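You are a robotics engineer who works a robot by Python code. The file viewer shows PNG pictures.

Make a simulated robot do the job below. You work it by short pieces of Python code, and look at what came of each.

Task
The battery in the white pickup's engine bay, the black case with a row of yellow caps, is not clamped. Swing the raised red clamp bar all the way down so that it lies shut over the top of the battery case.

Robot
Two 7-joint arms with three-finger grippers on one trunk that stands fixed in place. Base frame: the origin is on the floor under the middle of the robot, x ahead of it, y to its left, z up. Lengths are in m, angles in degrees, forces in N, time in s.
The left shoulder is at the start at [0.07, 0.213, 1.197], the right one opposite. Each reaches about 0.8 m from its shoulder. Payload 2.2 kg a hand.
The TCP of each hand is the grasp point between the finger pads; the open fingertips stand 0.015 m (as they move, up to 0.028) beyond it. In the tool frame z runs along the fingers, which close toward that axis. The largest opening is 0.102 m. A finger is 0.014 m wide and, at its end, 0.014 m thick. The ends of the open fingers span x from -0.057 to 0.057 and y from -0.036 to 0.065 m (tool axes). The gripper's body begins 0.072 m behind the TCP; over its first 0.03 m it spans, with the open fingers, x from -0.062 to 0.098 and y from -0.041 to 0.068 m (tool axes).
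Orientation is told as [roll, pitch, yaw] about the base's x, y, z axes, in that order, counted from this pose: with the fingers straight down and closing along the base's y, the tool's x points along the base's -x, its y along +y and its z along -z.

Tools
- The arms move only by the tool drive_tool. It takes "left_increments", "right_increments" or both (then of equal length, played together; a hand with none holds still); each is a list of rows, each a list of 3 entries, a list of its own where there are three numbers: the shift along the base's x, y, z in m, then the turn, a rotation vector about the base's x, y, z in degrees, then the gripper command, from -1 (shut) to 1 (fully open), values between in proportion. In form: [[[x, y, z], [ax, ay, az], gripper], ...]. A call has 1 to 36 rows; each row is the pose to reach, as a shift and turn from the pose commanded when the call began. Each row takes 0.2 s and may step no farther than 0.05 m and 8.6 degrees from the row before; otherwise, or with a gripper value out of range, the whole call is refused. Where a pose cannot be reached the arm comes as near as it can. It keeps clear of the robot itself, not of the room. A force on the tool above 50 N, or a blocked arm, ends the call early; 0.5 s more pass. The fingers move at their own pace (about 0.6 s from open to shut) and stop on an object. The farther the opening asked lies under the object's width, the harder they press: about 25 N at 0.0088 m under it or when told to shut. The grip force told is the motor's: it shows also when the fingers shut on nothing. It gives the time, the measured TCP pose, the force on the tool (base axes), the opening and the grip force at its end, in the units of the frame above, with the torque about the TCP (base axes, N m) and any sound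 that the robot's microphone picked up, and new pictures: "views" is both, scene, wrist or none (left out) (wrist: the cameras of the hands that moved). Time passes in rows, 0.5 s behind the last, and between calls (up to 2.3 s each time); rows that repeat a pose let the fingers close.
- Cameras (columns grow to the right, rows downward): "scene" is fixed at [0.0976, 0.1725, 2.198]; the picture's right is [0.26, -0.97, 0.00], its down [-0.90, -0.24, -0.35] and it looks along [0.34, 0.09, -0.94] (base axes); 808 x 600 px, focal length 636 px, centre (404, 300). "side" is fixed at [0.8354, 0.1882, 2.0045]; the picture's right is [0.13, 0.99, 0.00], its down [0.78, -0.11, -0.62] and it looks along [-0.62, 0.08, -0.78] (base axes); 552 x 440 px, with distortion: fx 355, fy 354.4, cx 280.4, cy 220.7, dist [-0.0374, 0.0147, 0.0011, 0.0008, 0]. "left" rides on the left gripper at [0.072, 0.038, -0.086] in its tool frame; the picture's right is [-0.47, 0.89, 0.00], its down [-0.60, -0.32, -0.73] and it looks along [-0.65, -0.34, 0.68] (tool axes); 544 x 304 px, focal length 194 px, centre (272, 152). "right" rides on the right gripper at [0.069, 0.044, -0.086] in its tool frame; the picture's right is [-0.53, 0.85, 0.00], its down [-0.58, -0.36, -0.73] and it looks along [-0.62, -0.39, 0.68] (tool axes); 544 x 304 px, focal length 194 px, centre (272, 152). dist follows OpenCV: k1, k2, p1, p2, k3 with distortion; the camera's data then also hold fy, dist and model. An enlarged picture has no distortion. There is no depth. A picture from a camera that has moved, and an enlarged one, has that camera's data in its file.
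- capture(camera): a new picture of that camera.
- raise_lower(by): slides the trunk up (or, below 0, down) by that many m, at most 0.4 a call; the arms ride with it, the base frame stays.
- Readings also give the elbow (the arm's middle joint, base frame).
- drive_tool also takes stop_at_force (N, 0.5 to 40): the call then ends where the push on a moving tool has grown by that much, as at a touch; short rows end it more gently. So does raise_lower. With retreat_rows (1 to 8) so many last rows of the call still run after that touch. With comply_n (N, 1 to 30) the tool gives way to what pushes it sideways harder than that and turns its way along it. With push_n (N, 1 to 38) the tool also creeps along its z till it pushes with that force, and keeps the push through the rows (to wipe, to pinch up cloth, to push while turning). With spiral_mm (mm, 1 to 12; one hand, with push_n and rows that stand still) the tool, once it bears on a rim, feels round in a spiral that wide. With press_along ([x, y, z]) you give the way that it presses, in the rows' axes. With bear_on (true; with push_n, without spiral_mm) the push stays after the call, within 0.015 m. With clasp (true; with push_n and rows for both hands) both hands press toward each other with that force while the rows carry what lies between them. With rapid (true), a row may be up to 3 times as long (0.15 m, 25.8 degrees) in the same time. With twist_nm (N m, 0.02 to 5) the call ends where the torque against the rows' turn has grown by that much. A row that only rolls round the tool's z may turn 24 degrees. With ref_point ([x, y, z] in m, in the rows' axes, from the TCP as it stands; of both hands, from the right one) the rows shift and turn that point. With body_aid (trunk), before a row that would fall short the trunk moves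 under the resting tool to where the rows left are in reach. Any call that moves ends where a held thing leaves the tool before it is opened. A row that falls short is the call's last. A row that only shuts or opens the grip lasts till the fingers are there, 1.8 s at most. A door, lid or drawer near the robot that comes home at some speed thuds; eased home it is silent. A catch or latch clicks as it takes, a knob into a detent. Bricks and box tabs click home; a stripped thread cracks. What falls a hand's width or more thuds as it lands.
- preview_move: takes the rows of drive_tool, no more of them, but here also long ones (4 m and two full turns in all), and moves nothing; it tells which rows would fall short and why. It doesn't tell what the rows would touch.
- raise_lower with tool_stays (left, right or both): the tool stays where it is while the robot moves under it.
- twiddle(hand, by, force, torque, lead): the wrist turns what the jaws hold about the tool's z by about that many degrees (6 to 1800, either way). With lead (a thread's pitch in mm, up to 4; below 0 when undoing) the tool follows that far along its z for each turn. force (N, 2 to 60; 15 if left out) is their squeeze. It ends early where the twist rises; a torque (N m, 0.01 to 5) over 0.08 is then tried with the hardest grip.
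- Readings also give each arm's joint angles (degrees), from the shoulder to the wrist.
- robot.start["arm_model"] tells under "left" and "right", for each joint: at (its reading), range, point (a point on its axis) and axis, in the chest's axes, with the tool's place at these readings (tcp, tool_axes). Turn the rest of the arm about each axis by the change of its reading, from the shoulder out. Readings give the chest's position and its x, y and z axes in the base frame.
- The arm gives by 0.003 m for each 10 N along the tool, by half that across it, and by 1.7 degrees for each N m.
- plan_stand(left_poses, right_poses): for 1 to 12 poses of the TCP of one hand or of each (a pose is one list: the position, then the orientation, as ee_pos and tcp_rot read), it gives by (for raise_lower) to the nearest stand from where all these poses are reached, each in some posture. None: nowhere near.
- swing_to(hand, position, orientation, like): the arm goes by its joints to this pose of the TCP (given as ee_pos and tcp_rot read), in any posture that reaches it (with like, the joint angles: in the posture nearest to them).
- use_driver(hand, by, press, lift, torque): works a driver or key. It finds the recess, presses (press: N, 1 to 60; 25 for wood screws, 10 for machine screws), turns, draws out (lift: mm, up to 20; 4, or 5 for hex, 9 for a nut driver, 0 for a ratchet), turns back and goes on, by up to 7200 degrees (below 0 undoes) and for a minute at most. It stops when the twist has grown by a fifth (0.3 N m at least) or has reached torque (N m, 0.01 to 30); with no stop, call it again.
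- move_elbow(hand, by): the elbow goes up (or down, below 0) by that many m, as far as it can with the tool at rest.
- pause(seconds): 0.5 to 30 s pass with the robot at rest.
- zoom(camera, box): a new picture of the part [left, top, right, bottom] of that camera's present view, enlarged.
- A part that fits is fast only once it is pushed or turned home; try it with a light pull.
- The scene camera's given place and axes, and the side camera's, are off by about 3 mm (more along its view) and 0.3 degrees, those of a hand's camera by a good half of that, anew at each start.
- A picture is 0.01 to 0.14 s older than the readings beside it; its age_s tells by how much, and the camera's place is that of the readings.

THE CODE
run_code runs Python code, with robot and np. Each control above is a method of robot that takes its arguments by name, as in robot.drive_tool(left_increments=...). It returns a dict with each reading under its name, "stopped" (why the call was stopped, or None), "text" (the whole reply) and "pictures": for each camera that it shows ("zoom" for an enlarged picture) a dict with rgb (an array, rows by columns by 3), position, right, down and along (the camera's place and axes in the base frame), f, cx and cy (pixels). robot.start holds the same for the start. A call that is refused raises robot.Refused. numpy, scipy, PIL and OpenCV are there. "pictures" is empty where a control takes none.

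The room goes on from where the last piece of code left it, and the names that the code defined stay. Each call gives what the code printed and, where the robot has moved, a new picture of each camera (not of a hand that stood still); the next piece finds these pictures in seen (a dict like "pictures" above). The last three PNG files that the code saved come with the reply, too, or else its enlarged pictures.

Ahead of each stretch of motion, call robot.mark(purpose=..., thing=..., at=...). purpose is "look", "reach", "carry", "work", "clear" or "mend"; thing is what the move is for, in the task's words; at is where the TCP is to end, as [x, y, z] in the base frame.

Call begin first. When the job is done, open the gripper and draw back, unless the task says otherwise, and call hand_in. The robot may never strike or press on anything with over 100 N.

Request:
begin()

```text
The code runs in /workdir/runs/start0.
clock: 0.0
left_ee_pos: [0.0755, 0.4754, 1.3248]
left_tcp_rot: [0.0, -0.1, 0.0]
left_wrist_force: [0.4, -0.4, -0.4]
left_moment: [0.0, 0.01, 0.0]
left_opening: 0.1
left_grasp_force: 0.0
left_joint angles: [146.7, 2.6, 53.8, 96.4, 28.3, 101.4, 54.4]
left_elbow: [0.2211, 0.2489, 1.458]
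right_ee_pos: [0.4035, -0.214, 1.3233]
right_tcp_rot: [0.1, -0.1, 0.1]
right_wrist_force: [0.8, 0.1, -0.5]
right_moment: [-0.01, 0.0, 0.02]
right_opening: 0.0996
right_grasp_force: 0.0
right_joint angles: [146.0, 37.9, -106.8, 81.8, -48.5, 114.5, -133.4]
right_elbow: [0.2213, -0.3775, 1.4031]
trunk travel left (down, up): [-0.735, 0.205]
chest position: [0.0006, -0.0003, 1.1969]
chest axes: [[1.0, 0.0, 0.0], [0.0, 1.0, 0.0], [0.0, 0.0, 1.0]]
at 0 s; pictures: scene, right, left, side
```

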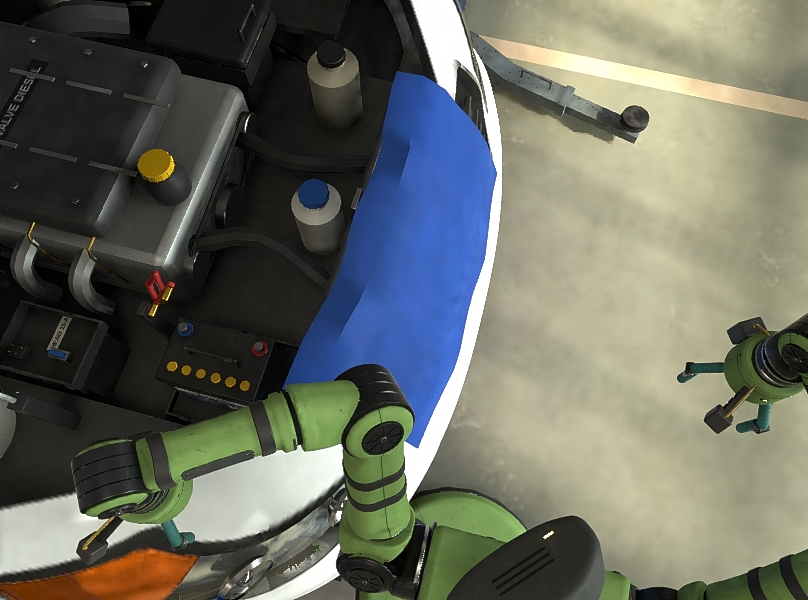

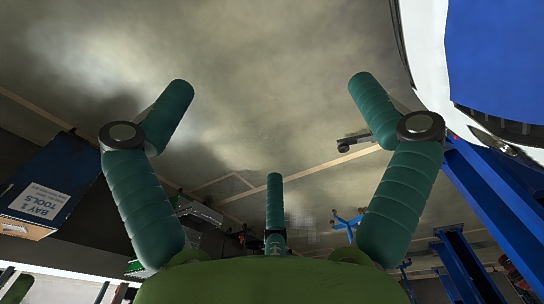

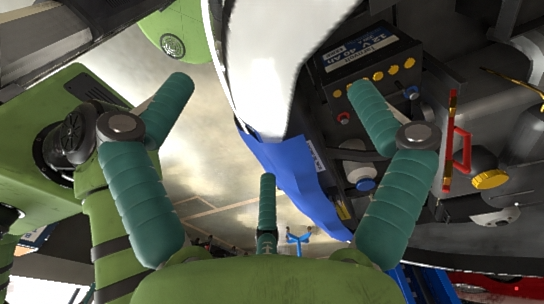

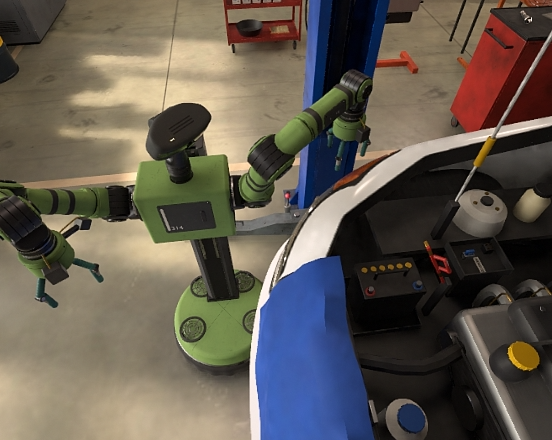

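```python
from PIL import Image
Z={}
def zoom(cam,box,name):
    r=robot.zoom(camera=cam,box=box)
    p=r['pictures']['zoom']; Z[name]=p
    Image.fromarray(p['rgb']).save(name+'.png')
    print(name,p['rgb'].shape,{k:v for k,v in p.items() if k!='rgb'})
    return p
zoom('scene',[120,255,300,425],'s1')
zoom('side',[345,220,475,340],'d1')
zoom('left',[380,50,520,210],'l1')
print(robot.start.keys())
print(robot.start['arm_model'])
```

```text
s1 (600, 808, 3) {'position': array([0.0976, 0.1725, 2.198 ]), 'right': array([ 0.255, -0.967,  0.   ]), 'down': array([-0.9043, -0.2384, -0.3541]), 'along': array([ 0.3424,  0.0903, -0.9352]), 'f': 2245.6, 'cx': 1088.7, 'cy': 158.8, 'age_s': 0.081}
d1 (443, 552, 3) {'position': array([0.8354, 0.1882, 2.0045]), 'right': array([0.1343, 0.9909, 0.    ]), 'down': array([ 0.7764, -0.1052, -0.6214]), 'along': array([-0.6158,  0.0835, -0.7835]), 'f': 1293.0, 'cx': -200.2, 'cy': 2.9, 'age_s': 0.127}
l1 (304, 544, 3) {'position': array([0.0023, 0.5144, 1.4103]), 'right': array([0.4658, 0.8849, 0.0012]), 'down': array([ 0.6034, -0.3185,  0.7311]), 'along': array([ 0.6473, -0.3398, -0.6823]), 'f': 368.5, 'cx': 27.2, 'cy': 193.8, 'age_s': 0.031}
dict_keys(['stopped', 'text', 'clock', 'left_ee_pos', 'left_tcp_rot', 'left_wrist_force', 'left_moment', 'left_opening', 'left_grasp_force', 'left_joint angles', 'left_elbow', 'right_ee_pos', 'right_tcp_rot', 'right_wrist_force', 'right_moment', 'right_opening', 'right_grasp_force', 'right_joint angles', 'right_elbow', 'trunk travel left (down, up)', 'chest position', 'chest axes', 'pictures', 'arm_model'])
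{'left': {'at': [146.74, 2.56, 53.84, 96.41, 28.32, 101.43, 54.36], 'range': [[-66.0, 170.0], [-23.0, 147.0], [-147.0, 147.0], [2.0, 144.0], [-164.0, 164.0], [-115.0, 115.0], [-172.0, 172.0]], 'point': [[0.07, 0.1462, 0.0], [0.07, 0.2133, 0.0], [0.1196, 0.2173, 0.0756], [0.2205, 0.2499, 0.2604], [0.1836, 0.3247, 0.3028], [0.0755, 0.4755, 0.3404], [0.0755, 0.4755, 0.2854]], 'axis': [[0.0, -1.0, 0.0], [-0.8362, 0.0, 0.5484], [-0.5479, -0.0447, -0.8353], [-0.6607, -0.5894, 0.4649], [0.5711, -0.7965, -0.1983], [-0.8127, -0.5827, -0.0001], [0.0, -0.0001, 1.0]], 'slides': [False, False, False, False, False, False, False], 'tcp': [0.0755, 0.4756, 0.1269], 'tool_axes': [[-1.0, 0.0, 0.0], [0.0, 1.0, 0.0001], [0.0, 0.0001, -1.0]]}, 'right': {'at': [146.05, 37.9, -106.85, 81.81, -48.51, 114.49, -133.44], 'range': [[-66.0, 170.0], [-23.0, 147.0], [-147.0, 147.0], [2.0, 144.0], [-164.0, 164.0], [-115.0, 115.0], [-172.0, 172.0]], 'point': [[0.07, -0.1462, 0.0], [0.07, -0.2133, 0.0], [0.1099, -0.2689, 0.0592], [0.2193, -0.3769, 0.2068], [0.2852, -0.3386, 0.2611], [0.4037, -0.2137, 0.3398], [0.4037, -0.2136, 0.2848]], 'axis': [[0.0, -1.0, 0.0], [0.8295, 0.0, -0.5585], [0.4407, -0.6143, 0.6545], [-0.6945, 0.2287, 0.6822], [0.6258, 0.66, 0.4158], [-0.7261, 0.6876, 0.0015], [-0.0001, 0.002, -1.0]], 'slides': [False, False, False, False, False, False, False], 'tcp': [0.4036, -0.2133, 0.1263], 'tool_axes': [[-1.0, -0.0001, 0.0001], [-0.0001, 1.0, 0.002], [-0.0001, 0.002, -1.0]]}}
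at 0 s; pictures: s1.png, d1.png, l1.png
```

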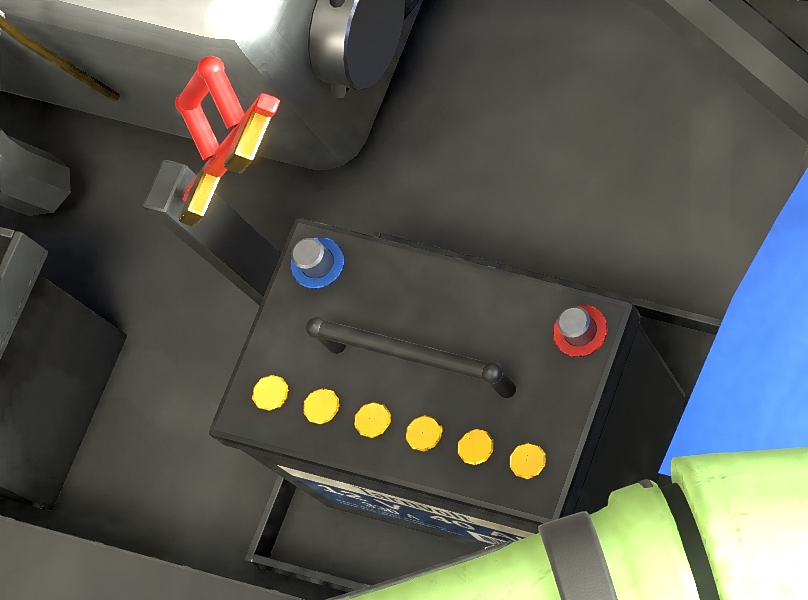

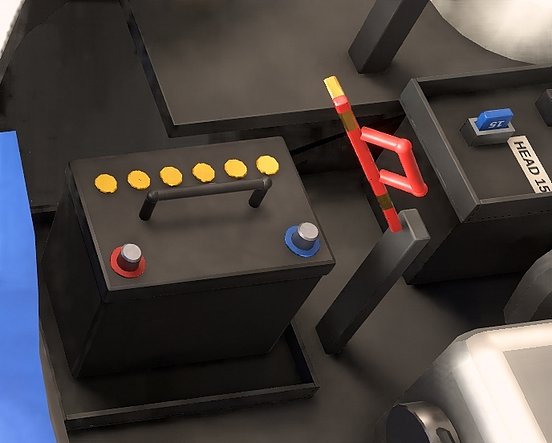

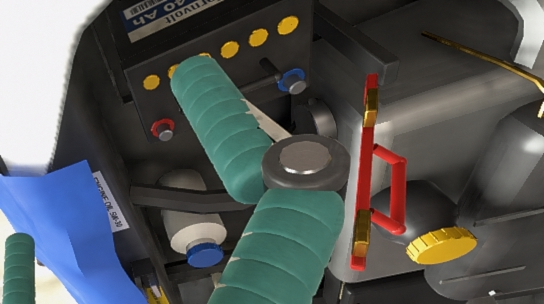

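```python
zoom('scene',[120,255,200,335],'s2')
zoom('side',[405,232,470,297],'d2')
zoom('left',[420,75,500,200],'l2')
```

```text
s2 (600, 808, 3) {'position': array([0.0976, 0.1725, 2.198 ]), 'right': array([ 0.255, -0.967,  0.   ]), 'down': array([-0.9043, -0.2384, -0.3541]), 'along': array([ 0.3424,  0.0903, -0.9352]), 'f': 4771.9, 'cx': 2234.0, 'cy': 337.5, 'age_s': 0.081}
d2 (443, 552, 3) {'position': array([0.8354, 0.1882, 2.0045]), 'right': array([0.1343, 0.9909, 0.    ]), 'down': array([ 0.7764, -0.1052, -0.6214]), 'along': array([-0.6158,  0.0835, -0.7835]), 'f': 2393.3, 'cx': -790.6, 'cy': -76.4, 'age_s': 0.127}
l2 (304, 544, 3) {'position': array([0.0023, 0.5144, 1.4103]), 'right': array([0.4658, 0.8849, 0.0012]), 'down': array([ 0.6034, -0.3185,  0.7311]), 'along': array([ 0.6473, -0.3398, -0.6823]), 'f': 471.6, 'cx': -117.5, 'cy': 187.3, 'age_s': 0.031}
at 0 s; pictures: s2.png, d2.png, l2.png
```

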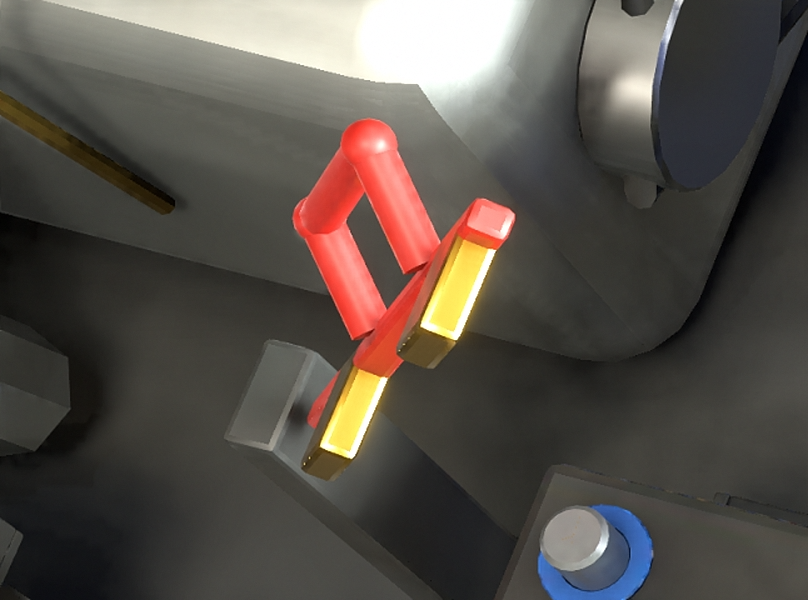

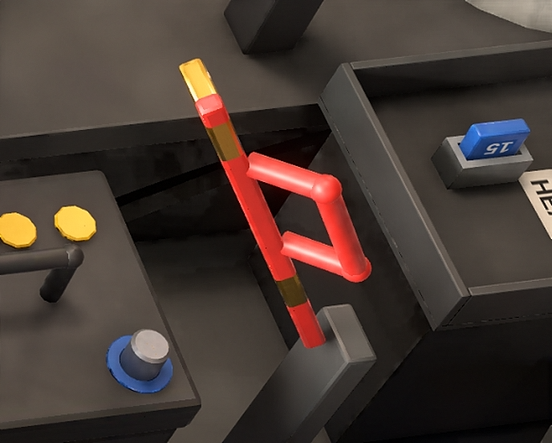

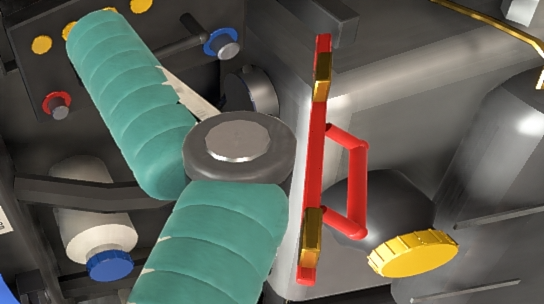

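```python
def ray(p,u,v):
    d=np.array(p['along'])+np.array(p['right'])*(u-p['cx'])/p['f']+np.array(p['down'])*(v-p['cy'])/p['f']
    return np.array(p['position']),d/np.linalg.norm(d)
def proj(p,X):
    d=np.array(X)-p['position']; z=d@p['along']
    return np.array([p['cx']+p['f']*(d@p['right'])/z,p['cy']+p['f']*(d@p['down'])/z])
def tri(obs):
    A=np.zeros((3,3));b=np.zeros(3);R=[]
    for n,(u,v) in obs.items():
        o,d=ray(Z[n],u,v);M=np.eye(3)-np.outer(d,d);A+=M;b+=M@o;R.append((o,M))
    X=np.linalg.solve(A,b)
    return X,[round(float(np.linalg.norm(M@(X-o)))*1000,1) for o,M in R]
np.set_printoptions(precision=4,suppress=True)
P={}
for k,o in dict(
 h_top=dict(s2=(369,146),d2=(328,190),l2=(358,231)),
 h_low=dict(s2=(317,217),d2=(358,268),l2=(359,148)),
 bar_top=dict(s2=(491,217),d2=(209,103),l2=(305,281)),
 bar_base=dict(s2=(320,415),d2=(314,341),l2=(324,38)),
 hb_top=dict(s2=(421,262),d2=(252,165),l2=(322,214)),
 hb_low=dict(s2=(367,328),d2=(285,243),l2=(328,130)),
 blue=dict(s2=(575,538),d2=(150,345),l2=(229,51)),
 red=dict(s1=(574,322),d1=(131,254),l1=(167,134)),
 cap1=dict(s1=(269,392),d1=(267,164),l1=(289,25)),
 cap6=dict(s1=(527,461),d1=(106,183),l1=(152,82)),
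 c_fl=dict(s1=(298,219),d1=(335,262)),
 c_fr=dict(s1=(637,305),d1=(106,294)),
 c_nl=dict(s1=(210,434),d1=(283,137)),
 c_nr=dict(s1=(556,520),d1=(69,160)),
 bh_l=dict(s1=(316,327),d1=(266,183)),
 bh_r=dict(s1=(491,373),d1=(152,196)),
 post_a=dict(s2=(268,340),d2=(375,357)),
 post_b=dict(s2=(316,350),d2=(348,362)),
 post_c=dict(s2=(272,450),d2=(325,308)),
 post_d=dict(s2=(225,438),d2=(351,304)),
 pad_top_end=dict(s2=(440,332),d2=(190,65)),
).items():
    P[k],e=tri(o);print(k,P[k],e)
```

```text
h_top [0.398  0.6898 1.2038] [1.6, 0.8, 1.0]
h_low [0.3983 0.7292 1.1355] [1.0, 0.5, 0.6]
bar_top [0.3765 0.6369 1.2423] [1.9, 1.4, 1.3]
bar_base [0.3772 0.7617 1.0274] [1.1, 1.0, 0.4]
hb_top [0.3775 0.6708 1.1952] [0.6, 0.2, 0.6]
hb_low [0.3774 0.7111 1.1256] [0.8, 0.7, 1.0]
blue [0.3642 0.6916 1.0154] [2.0, 1.0, 1.4]
red [0.3645 0.5366 1.0125] [2.3, 1.7, 1.9]
cap1 [0.2872 0.6889 0.9996] [2.1, 1.2, 1.7]
cap6 [0.2869 0.5392 0.999 ] [2.2, 1.3, 1.6]
c_fl [0.3874 0.7112 0.9992] [0.2, 0.2]
c_fr [0.3887 0.5099 0.9966] [0.2, 0.2]
c_nl [0.2595 0.7129 0.9975] [1.2, 1.2]
c_nr [0.2616 0.5105 1.0057] [0.1, 0.1]
bh_l [0.3237 0.6628 1.035 ] [0.2, 0.2]
bh_r [0.3233 0.5618 1.036 ] [0.3, 0.3]
post_a [0.3921 0.7799 1.0352] [0.1, 0.1]
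post_b [0.3927 0.7669 1.0349] [0.1, 0.1]
post_c [0.3646 0.7683 1.0337] [0.6, 0.6]
post_d [0.3644 0.7809 1.0342] [0.5, 0.5]
pad_top_end [0.3527 0.6407 1.2354] [0.5, 0.5]
at 0 s; pictures: none, as the robot has not moved
```

```python
def onplane(n,uv,ax,val):
    o,d=ray(Z[n],*uv);t=(val-o[ax])/d[ax];return o+t*d
print('batt bottom',onplane('d1',(78,378),0,0.388),onplane('d1',(268,352),0,0.388))
print('post base',onplane('d1',(333,354),0,0.392))
for z in (0.83,0.85):
    print('tray',z,onplane('d1',(318,388),2,z),onplane('d1',(67,421),2,z),onplane('s1',(248,560),2,z))
u=P['bar_top']-P['bar_base'];print(np.linalg.norm(u),np.degrees(np.arctan2(u[2],-u[1])))
u2=P['h_top']-P['h_low'];print(np.linalg.norm(u2),np.degrees(np.arctan2(u2[2],-u2[1])))
for uv in [(218,126),(231,158),(286,279),(295,304)]:
    X=onplane('d2',uv,0,0.383);print(X,np.linalg.norm((X-P['bar_base'])[1:]))
from PIL import ImageDraw
H=np.array([0.377,0.7617,1.0274]);TH=60.
def barpt(dx,s,n,th=TH,H=H):
    t=np.radians(th);return H+np.array([dx,0,0])+s*np.array([0,-np.cos(t),np.sin(t)])+n*np.array([0,np.sin(t),np.cos(t)])
def drawbox(dr,p,xs,ss,ns,th,col,k=1):
    import itertools
    C={i:proj(p,barpt(xs[i[0]],ss[i[1]],ns[i[2]],th))*k for i in itertools.product((0,1),repeat=3)}
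    for a in C:
        for b in C:
            if a<b and sum(abs(np.array(a)-b))==1: dr.line([tuple(C[a]),tuple(C[b])],fill=col)
def overlay(p,name,th=TH,k=1):
    im=Image.fromarray(p['rgb']);im=im.resize((im.width*k,im.height*k),Image.LANCZOS);dr=ImageDraw.Draw(im)
    drawbox(dr,p,(-.005,.005),(0,.248),(-.005,.005),th,'cyan',k)
    drawbox(dr,p,(-.032,.005),(.214,.238),(-.005,.005),th,'lime',k)
    drawbox(dr,p,(-.032,.005),(.05,.074),(-.005,.005),th,'lime',k)
    im.save(name)
overlay(Z['s2'],'o1.png');overlay(Z['d2'],'o2.png',k=2);overlay(Z['l2'],'o3.png',k=2)
```

```text
batt bottom [0.388  0.5175 0.8123] [0.388  0.7061 0.8142]
post base [0.392  0.7761 0.7968]
tray 0.83 [0.4343 0.733  0.83  ] [0.4333 0.4915 0.83  ] [0.2146 0.7339 0.83  ]
tray 0.85 [0.4412 0.7237 0.85  ] [0.4402 0.4864 0.85  ] [0.2129 0.7257 0.85  ]
0.24849880566557367 59.86526156134867
0.07882853455732892 59.94932752407209
[0.383  0.6394 1.2381] 0.24369876631201004
[0.383  0.6535 1.2127] 0.21460907219767525
[0.383  0.7162 1.1042] 0.08932151161343875
[0.383  0.7295 1.0795] 0.06123408244165326
at 0 s; pictures: o1.png, o2.png, o3.png
```

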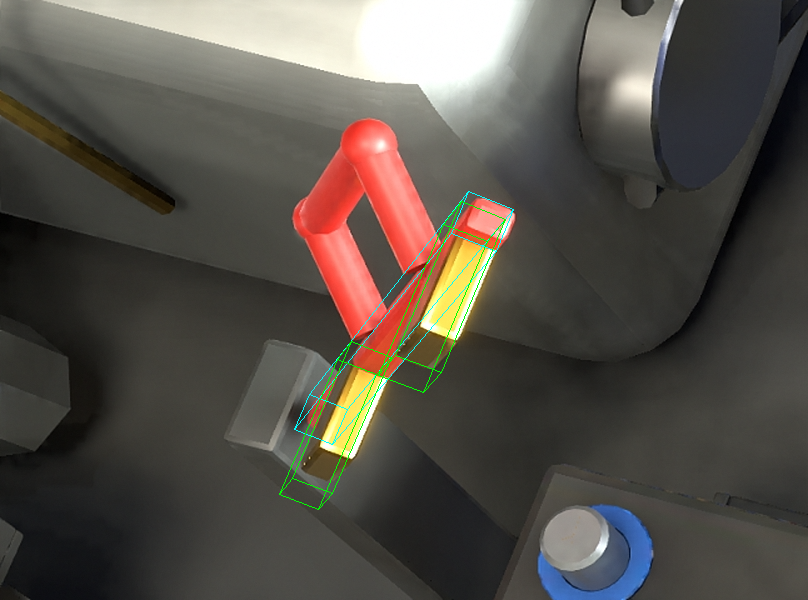

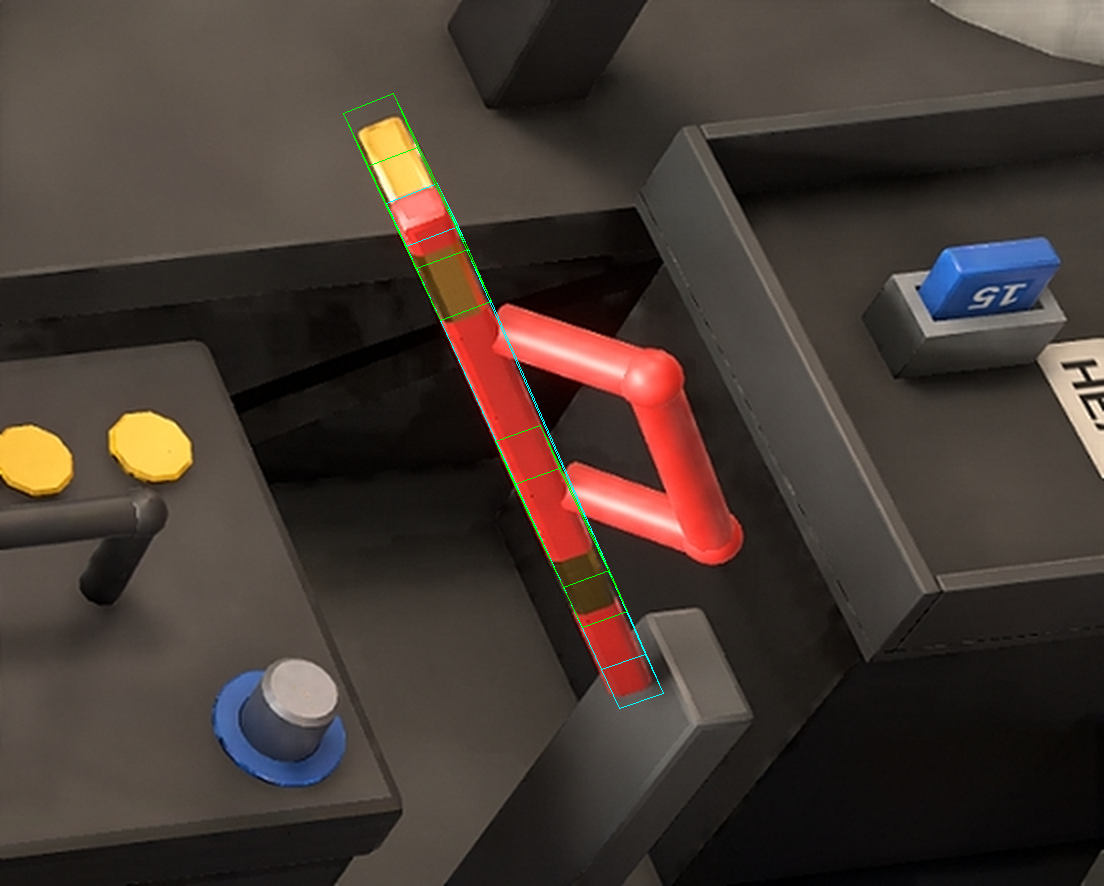

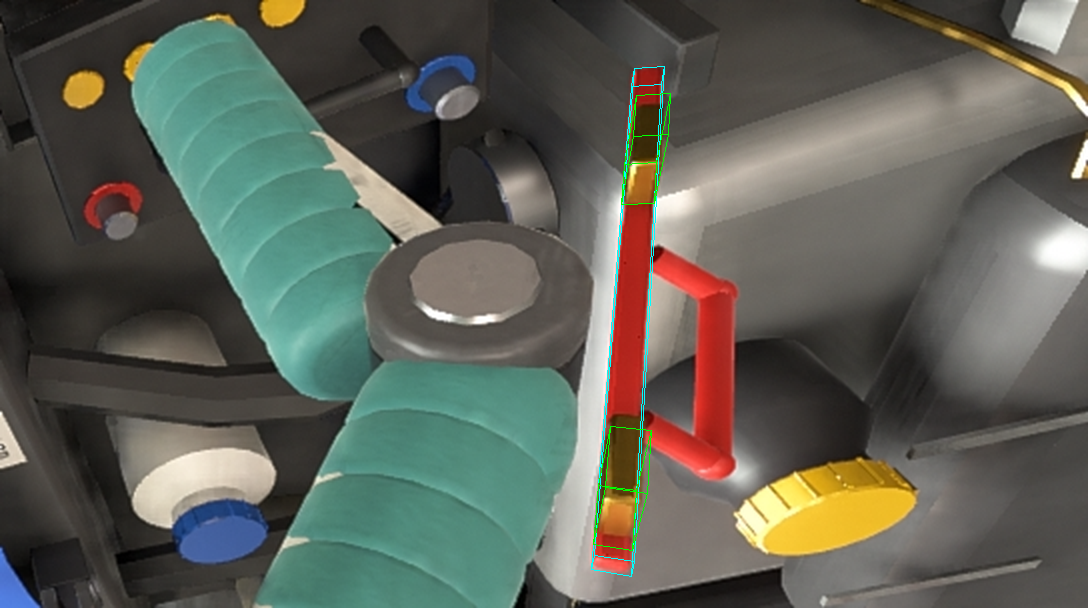

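```python
from scipy.spatial.transform import Rotation as Rot
Z['S0']=robot.start['pictures']['scene']
zoom('side',[400,0,552,260],'d3')
zoom('scene',[0,360,120,480],'s3')
R0=np.diag([-1.,1,-1])
def Rt(tilt): return Rot.from_euler('y',-tilt,degrees=True).as_matrix()@R0
print(Rt(35)[:,2])
p0=np.array(robot.start['left_ee_pos'])
TIP=0.015
def tcp_at(th,tilt,n=0.013,s=0.226):
    return barpt(-0.010,s,n,th)-TIP*Rt(tilt)[:,2]
rows=[[list(tcp_at(60,35,0.035)-p0),[0,-35,0],-1]]
for th,t in [(60,35),(45,29),(30,22),(15,16),(0,10),(-4,10)]:
    rows.append([list(tcp_at(th,t)-p0),[0,-t,0],-1]);print(tcp_at(th,t))
rows=[[[float(x) for x in r[0]],r[1],r[2]] for r in rows]
print(robot.preview_move(left_increments=rows)['text'])
```

```text
d3 (443, 552, 3) {'position': array([0.8354, 0.1882, 2.0045]), 'right': array([0.1343, 0.9909, 0.    ]), 'down': array([ 0.7764, -0.1052, -0.6214]), 'along': array([-0.6158,  0.0835, -0.7835]), 'f': 590.2, 'cx': 69.0, 'cy': 376.7, 'age_s': 0.127}
s3 (600, 808, 3) {'position': array([0.0976, 0.1725, 2.198 ]), 'right': array([ 0.255, -0.967,  0.   ]), 'down': array([-0.9043, -0.2384, -0.3541]), 'along': array([ 0.3424,  0.0903, -0.9352]), 'f': 3181.3, 'cx': 2020.0, 'cy': -300.0, 'age_s': 0.081}
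[ 0.5736  0.     -0.8192]
[0.3584 0.66   1.2419]
[0.3597 0.6111 1.2095]
[0.3614 0.5725 1.1656]
[0.3629 0.5468 1.1129]
[0.3644 0.5357 1.0552]
[0.3644 0.5353 1.0394]
every row is in reach
at 0 s; pictures: scene, side, d3.png, s3.png
```

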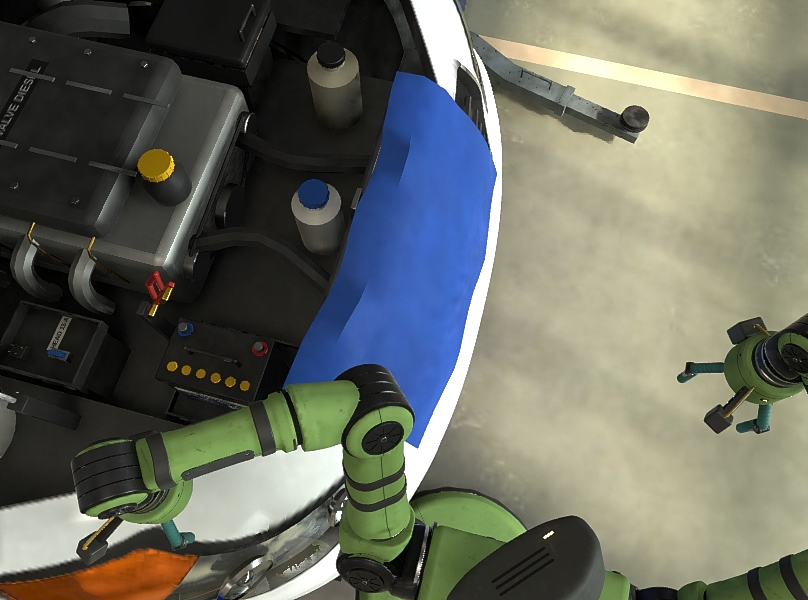

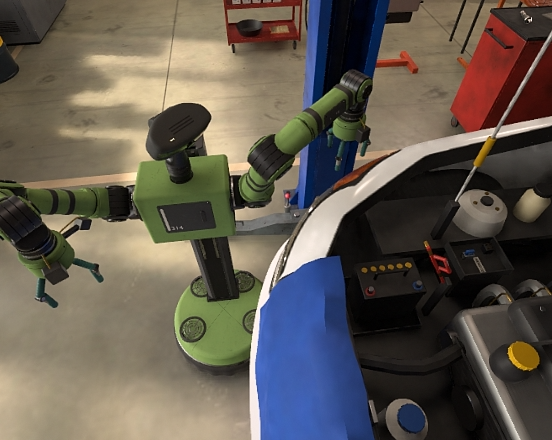

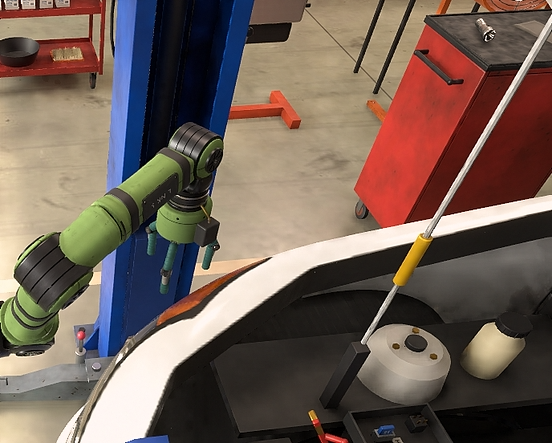

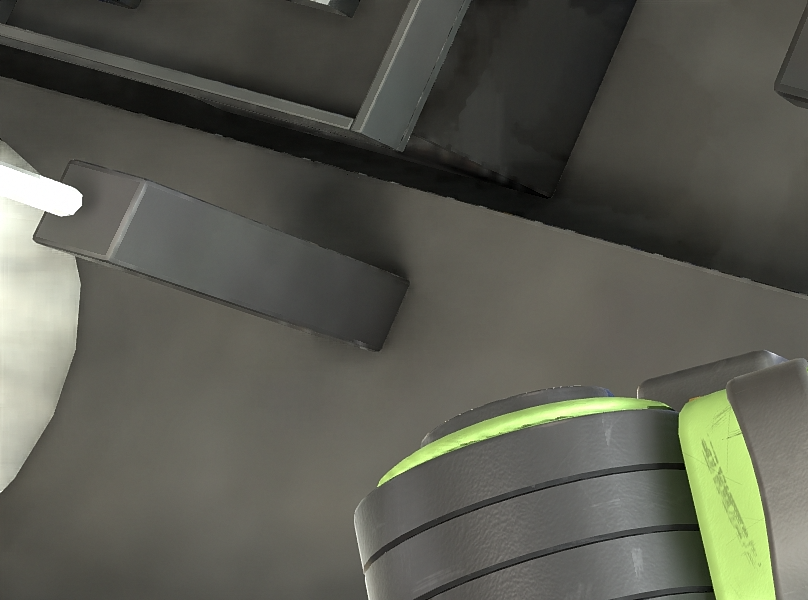

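```python
prop,e=tri(dict(s3=(75,202),d3=(363,343)));print('prop base',prop,e)
assert prop[1]>0.85
def L(v): return [float(x) for x in v]
p1=tcp_at(60,35,0.033)
c1=p0+np.array([0.09,0.09,0.0]); c2=p1+np.array([-0.06,0.015,0.045])
N=13;rows=[];prev=p0
for i in range(1,N+1):
    a=i/N;t=0.5*a+0.5*(3*a*a-2*a**3)
    p=(1-t)**3*p0+3*(1-t)**2*t*c1+3*(1-t)*t*t*c2+t**3*p1
    rows.append([L(p-p0),[0,-35*t,0],-1]);print(p,round(np.linalg.norm(p-prev),3));prev=p
pv=robot.preview_move(left_increments=rows)['text'];print(pv)
assert 'every row is in reach' in pv
robot.mark(purpose='reach',thing='red clamp bar',at=L(p1))
r=robot.drive_tool(left_increments=rows);print(r['text'])
zoom('scene',[100,240,220,360],'s4');zoom('side',[385,200,475,290],'d4');zoom('left',[170,40,400,220],'l4')
```

```text
prop base [0.1449 0.8657 1.1333] [1.3, 1.3]
[0.0884 0.4883 1.3246] 0.018
[0.1062 0.5059 1.3238] 0.025
[0.1285 0.5274 1.3221] 0.031
[0.1545 0.5519 1.3191] 0.036
[0.1831 0.5778 1.3146] 0.039
[0.2131 0.6035 1.3087] 0.04
[0.2431 0.6272 1.3014] 0.039
[0.2714 0.6472 1.2931] 0.036
[0.297  0.6624 1.2841] 0.031
[0.3188 0.6724 1.2748] 0.026
[0.3364 0.6774 1.266 ] 0.02
[0.3495 0.6785 1.2581] 0.015
[0.3584 0.6773 1.2519] 0.011
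every row is in reach
clock: 3.2
left_ee_pos: [0.3585, 0.677, 1.2512]
left_tcp_rot: [0.2, -34.9, 0.1]
left_wrist_force: [-0.2, -0.3, -1.0]
left_moment: [0.02, -0.02, -0.02]
left_opening: 0.0
left_grasp_force: 24.6
left_joint angles: [140.6, 32.7, 85.9, 54.2, 76.7, 93.9, 92.1]
left_elbow: [0.2176, 0.3999, 1.3847]
right_ee_pos: [0.4037, -0.2144, 1.3231]
right_tcp_rot: [0.1, -0.1, 0.1]
right_wrist_force: [0.6, -0.4, 0.7]
right_moment: [0.01, 0.03, 0.02]
right_opening: 0.0996
right_grasp_force: 0.1
right_joint angles: [146.0, 37.9, -106.8, 81.8, -48.5, 114.5, -133.4]
right_elbow: [0.2213, -0.3775, 1.4031]
left joints allow a turn about the tool's z of: [280.0, -80.0]
trunk travel left (down, up): [-0.735, 0.205]
chest position: [0.0007, -0.0007, 1.1967]
chest axes: [[1.0, 0.0, -0.0002], [0.0, 1.0, 0.0003], [0.0002, -0.0003, 1.0]]
s4 (600, 808, 3) {'position': array([0.0976, 0.1725, 2.198 ]), 'right': array([ 0.255, -0.967,  0.   ]), 'down': array([-0.9043, -0.2384, -0.3541]), 'along': array([ 0.3424,  0.0903, -0.9352]), 'f': 3181.3, 'cx': 1624.0, 'cy': 300.0, 'age_s': 0.067}
d4 (443, 552, 3) {'position': array([0.8354, 0.1882, 2.0045]), 'right': array([0.1343, 0.9909, 0.    ]), 'down': array([ 0.7764, -0.1052, -0.6214]), 'along': array([-0.6158,  0.0835, -0.7835]), 'f': 1727.2, 'cx': -457.0, 'cy': 102.2, 'age_s': 0.113}
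l4 (304, 544, 3) {'position': array([0.249 , 0.7142, 1.2802]), 'right': array([0.381 , 0.8848, 0.2681]), 'down': array([ 0.0758, -0.3189,  0.9447]), 'along': array([ 0.9215, -0.3397, -0.1885]), 'f': 327.5, 'cx': 250.0, 'cy': 189.2, 'age_s': 0.05}
at 3 s; pictures: scene, left, side, s4.png, d4.png, l4.png
```

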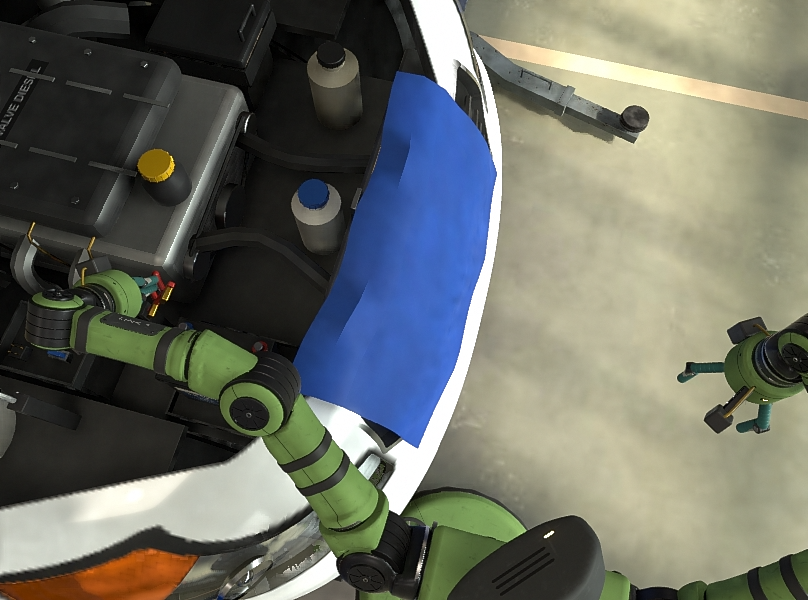

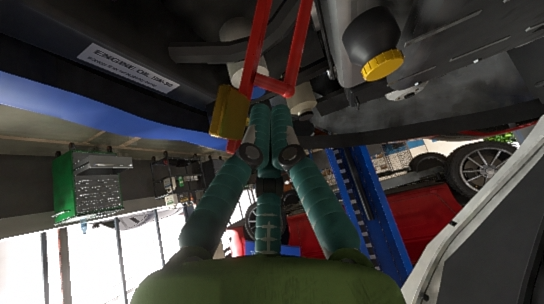

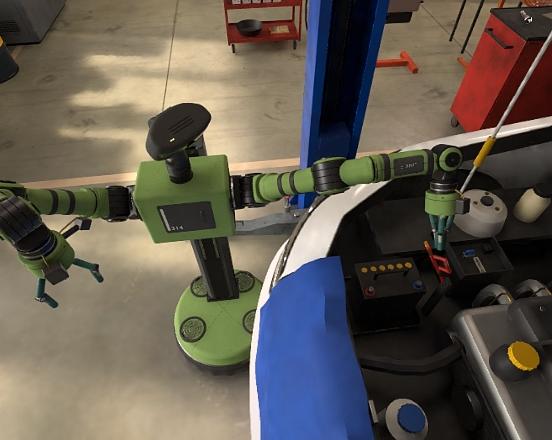

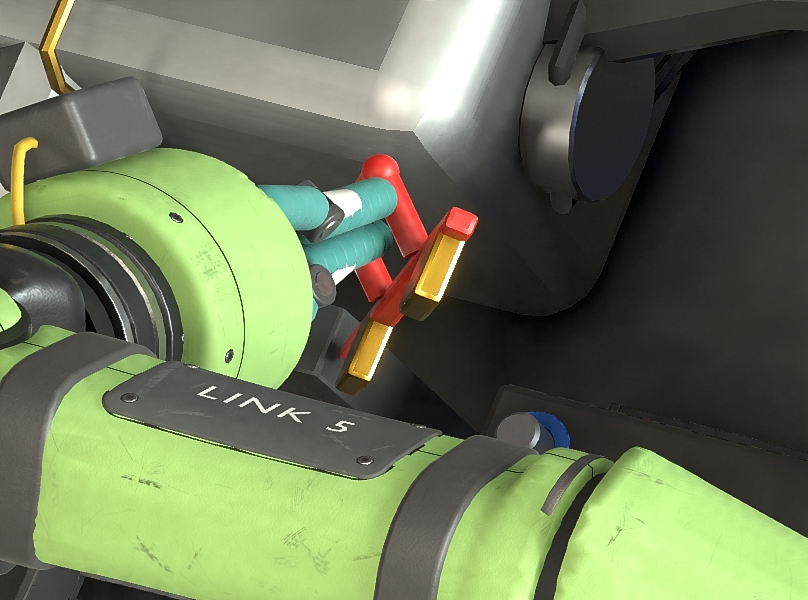

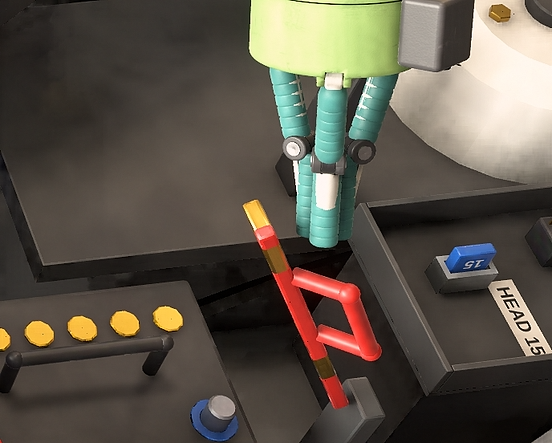

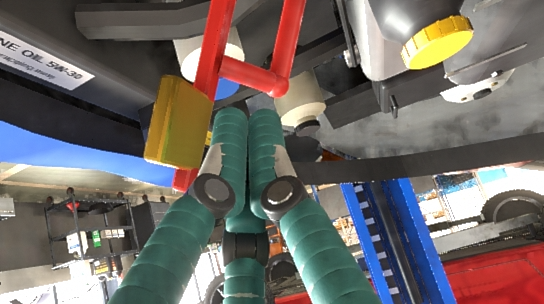

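```python
pc=np.array(r['left_ee_pos']);Rc=Rot.from_euler('xyz',r['left_tcp_rot'],degrees=True).as_matrix()@R0
def overlay2(p,name,th,pc,Rc,k=1):
    im=Image.fromarray(p['rgb']);im=im.resize((im.width*k,im.height*k),Image.LANCZOS);dr=ImageDraw.Draw(im)
    drawbox(dr,p,(-.004,.004),(0,.25),(-.004,.004),th,'cyan',k)
    drawbox(dr,p,(-.026,.004),(.212,.24),(-.004,.004),th,'lime',k)
    if pc is not None:
      for a,c in ((90,'white'),(210,'magenta'),(330,'orange')):
        e=np.array([np.cos(np.radians(a)),np.sin(np.radians(a)),0])*0.008
        A=pc+Rc@(e+[0,0,-0.01]);B=pc+Rc@(e+[0,0,0.02])
        a2,b2=proj(p,A)*k,proj(p,B)*k;dr.line([tuple(a2),tuple(b2)],fill=c)
        rad=0.007*p['f']/((B-p['position'])@p['along'])*k
        dr.ellipse([b2[0]-rad,b2[1]-rad,b2[0]+rad,b2[1]+rad],outline=c)
    im.save(name)
overlay2(Z['s4'],'o1.png',60,pc,Rc);overlay2(Z['d4'],'o2.png',60,pc,Rc,2);overlay2(Z['l4'],'o3.png',60,pc,Rc,2)
```

```text
at 3 s; pictures: o1.png, o2.png, o3.png
```

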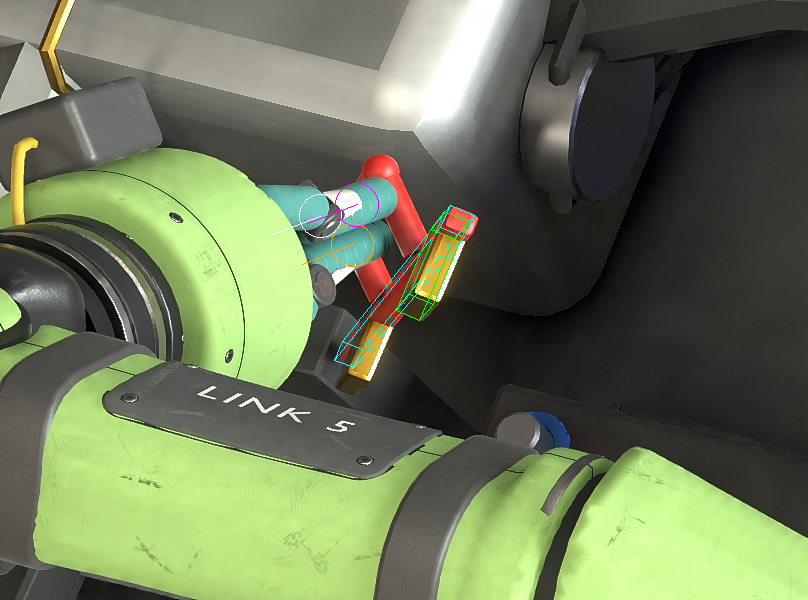

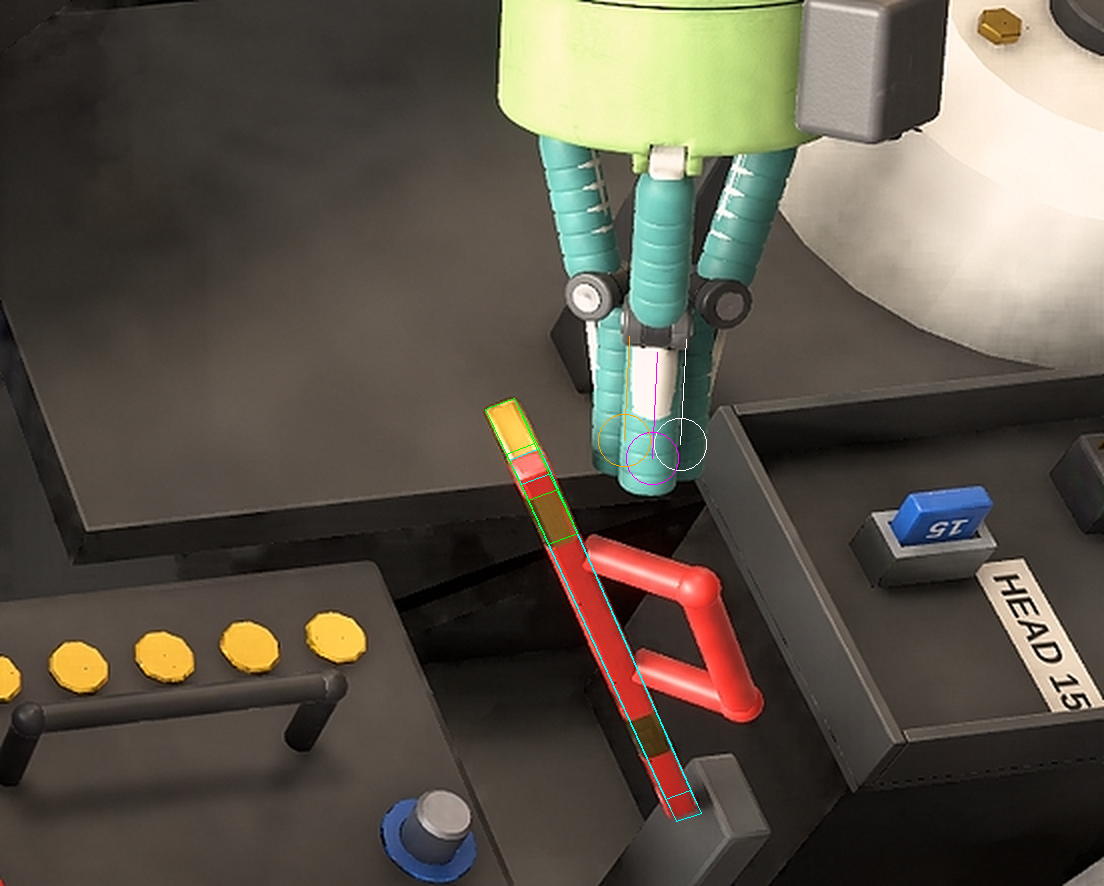

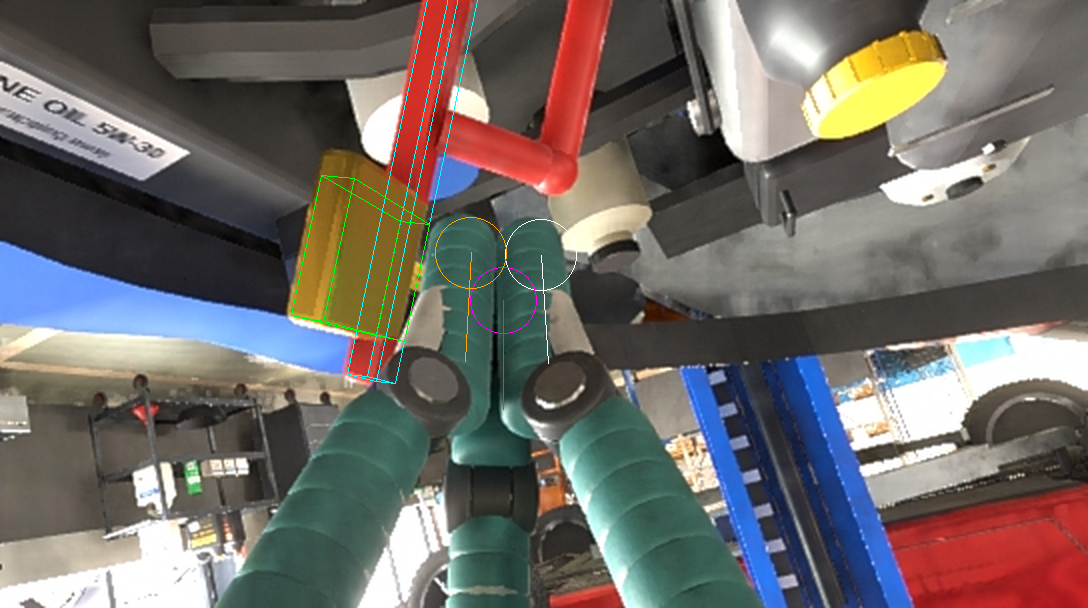

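```python
print(tri(dict(d2=(328,190),l2=(358,231),l4=(278,86))),tri(dict(d2=(209,103),l2=(305,281),l4=(183,189))))
TIP=0.021
def tcp_at(th,tilt,n,s=0.225,dx=-0.011):
    return barpt(dx,s,n,th,H)-TIP*Rt(tilt)[:,2]
def tilt_of(th): return 8+27*max(th,0)/60
def n_of(th): return 0.012+0.004*np.sin(np.radians(max(th,0)))
cmd=p1.copy();ct=35
rows=[]
for th in np.arange(60,14,-3.):
    p=tcp_at(th,tilt_of(th),n_of(th));rows.append([L(p-cmd),[0,float(-(tilt_of(th)-ct)),0],-1])
pv=robot.preview_move(left_increments=rows)['text'];print(pv,p,th)
assert 'every row is in reach' in pv
robot.mark(purpose='work',thing='red clamp bar',at=L(p))
r=robot.drive_tool(left_increments=rows,stop_at_force=20);print(r['text'])
cmd=p.copy();ct=tilt_of(th)
zoom('scene',[120,255,300,425],'s5');zoom('side',[355,220,465,330],'d5');zoom('left',[120,0,480,200],'l5')
```

```text
(array([0.3973, 0.6893, 1.2051]), [0.7, 1.5, 1.6]) (array([0.3749, 0.6369, 1.2429]), [0.6, 1.0, 1.0])
every row is in reach [0.3607 0.5477 1.1185] 15.0
clock: 11.4
left_ee_pos: [0.3618, 0.5481, 1.1177]
left_tcp_rot: [0.1, -14.8, 0.0]
left_wrist_force: [-0.7, 1.1, 0.5]
left_moment: [-0.02, 0.0, 0.0]
left_opening: 0.0
left_grasp_force: 25.0
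left_joint angles: [122.4, 5.1, 93.7, 97.0, 73.2, 82.6, 79.6]
left_elbow: [0.3205, 0.2702, 1.3576]
right_ee_pos: [0.4036, -0.2141, 1.3232]
right_tcp_rot: [0.1, -0.1, 0.1]
right_wrist_force: [-0.8, 0.1, -0.6]
right_moment: [0.01, 0.03, 0.03]
right_opening: 0.0996
right_grasp_force: 0.1
right_joint angles: [146.0, 37.9, -106.8, 81.7, -48.5, 114.5, -133.4]
right_elbow: [0.2213, -0.3775, 1.4031]
left joints allow a turn about the tool's z of: [290.0, -90.0]
trunk travel left (down, up): [-0.735, 0.205]
chest position: [0.0006, -0.0004, 1.1966]
chest axes: [[1.0, 0.0, -0.0001], [0.0, 1.0, 0.0], [0.0001, 0.0, 1.0]]
s5 (600, 808, 3) {'position': array([0.0976, 0.1725, 2.198 ]), 'right': array([ 0.255, -0.967,  0.   ]), 'down': array([-0.9043, -0.2384, -0.3541]), 'along': array([ 0.3424,  0.0903, -0.9352]), 'f': 2245.6, 'cx': 1088.7, 'cy': 158.8, 'age_s': 0.061}
d5 (443, 552, 3) {'position': array([0.8354, 0.1882, 2.0045]), 'right': array([0.1343, 0.9909, 0.    ]), 'down': array([ 0.7764, -0.1052, -0.6214]), 'along': array([-0.6158,  0.0835, -0.7835]), 'f': 1412.7, 'cx': -243.6, 'cy': 3.3, 'age_s': 0.107}
l5 (304, 544, 3) {'position': array([0.2685, 0.5839, 1.1817]), 'right': array([0.4482, 0.8855, 0.1225]), 'down': array([ 0.398 , -0.3205,  0.8596]), 'along': array([ 0.8005, -0.3365, -0.4961]), 'f': 293.0, 'cx': 229.7, 'cy': 229.7, 'age_s': 0.044}
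at 11 s; pictures: scene, left, side, s5.png, d5.png, l5.png
```

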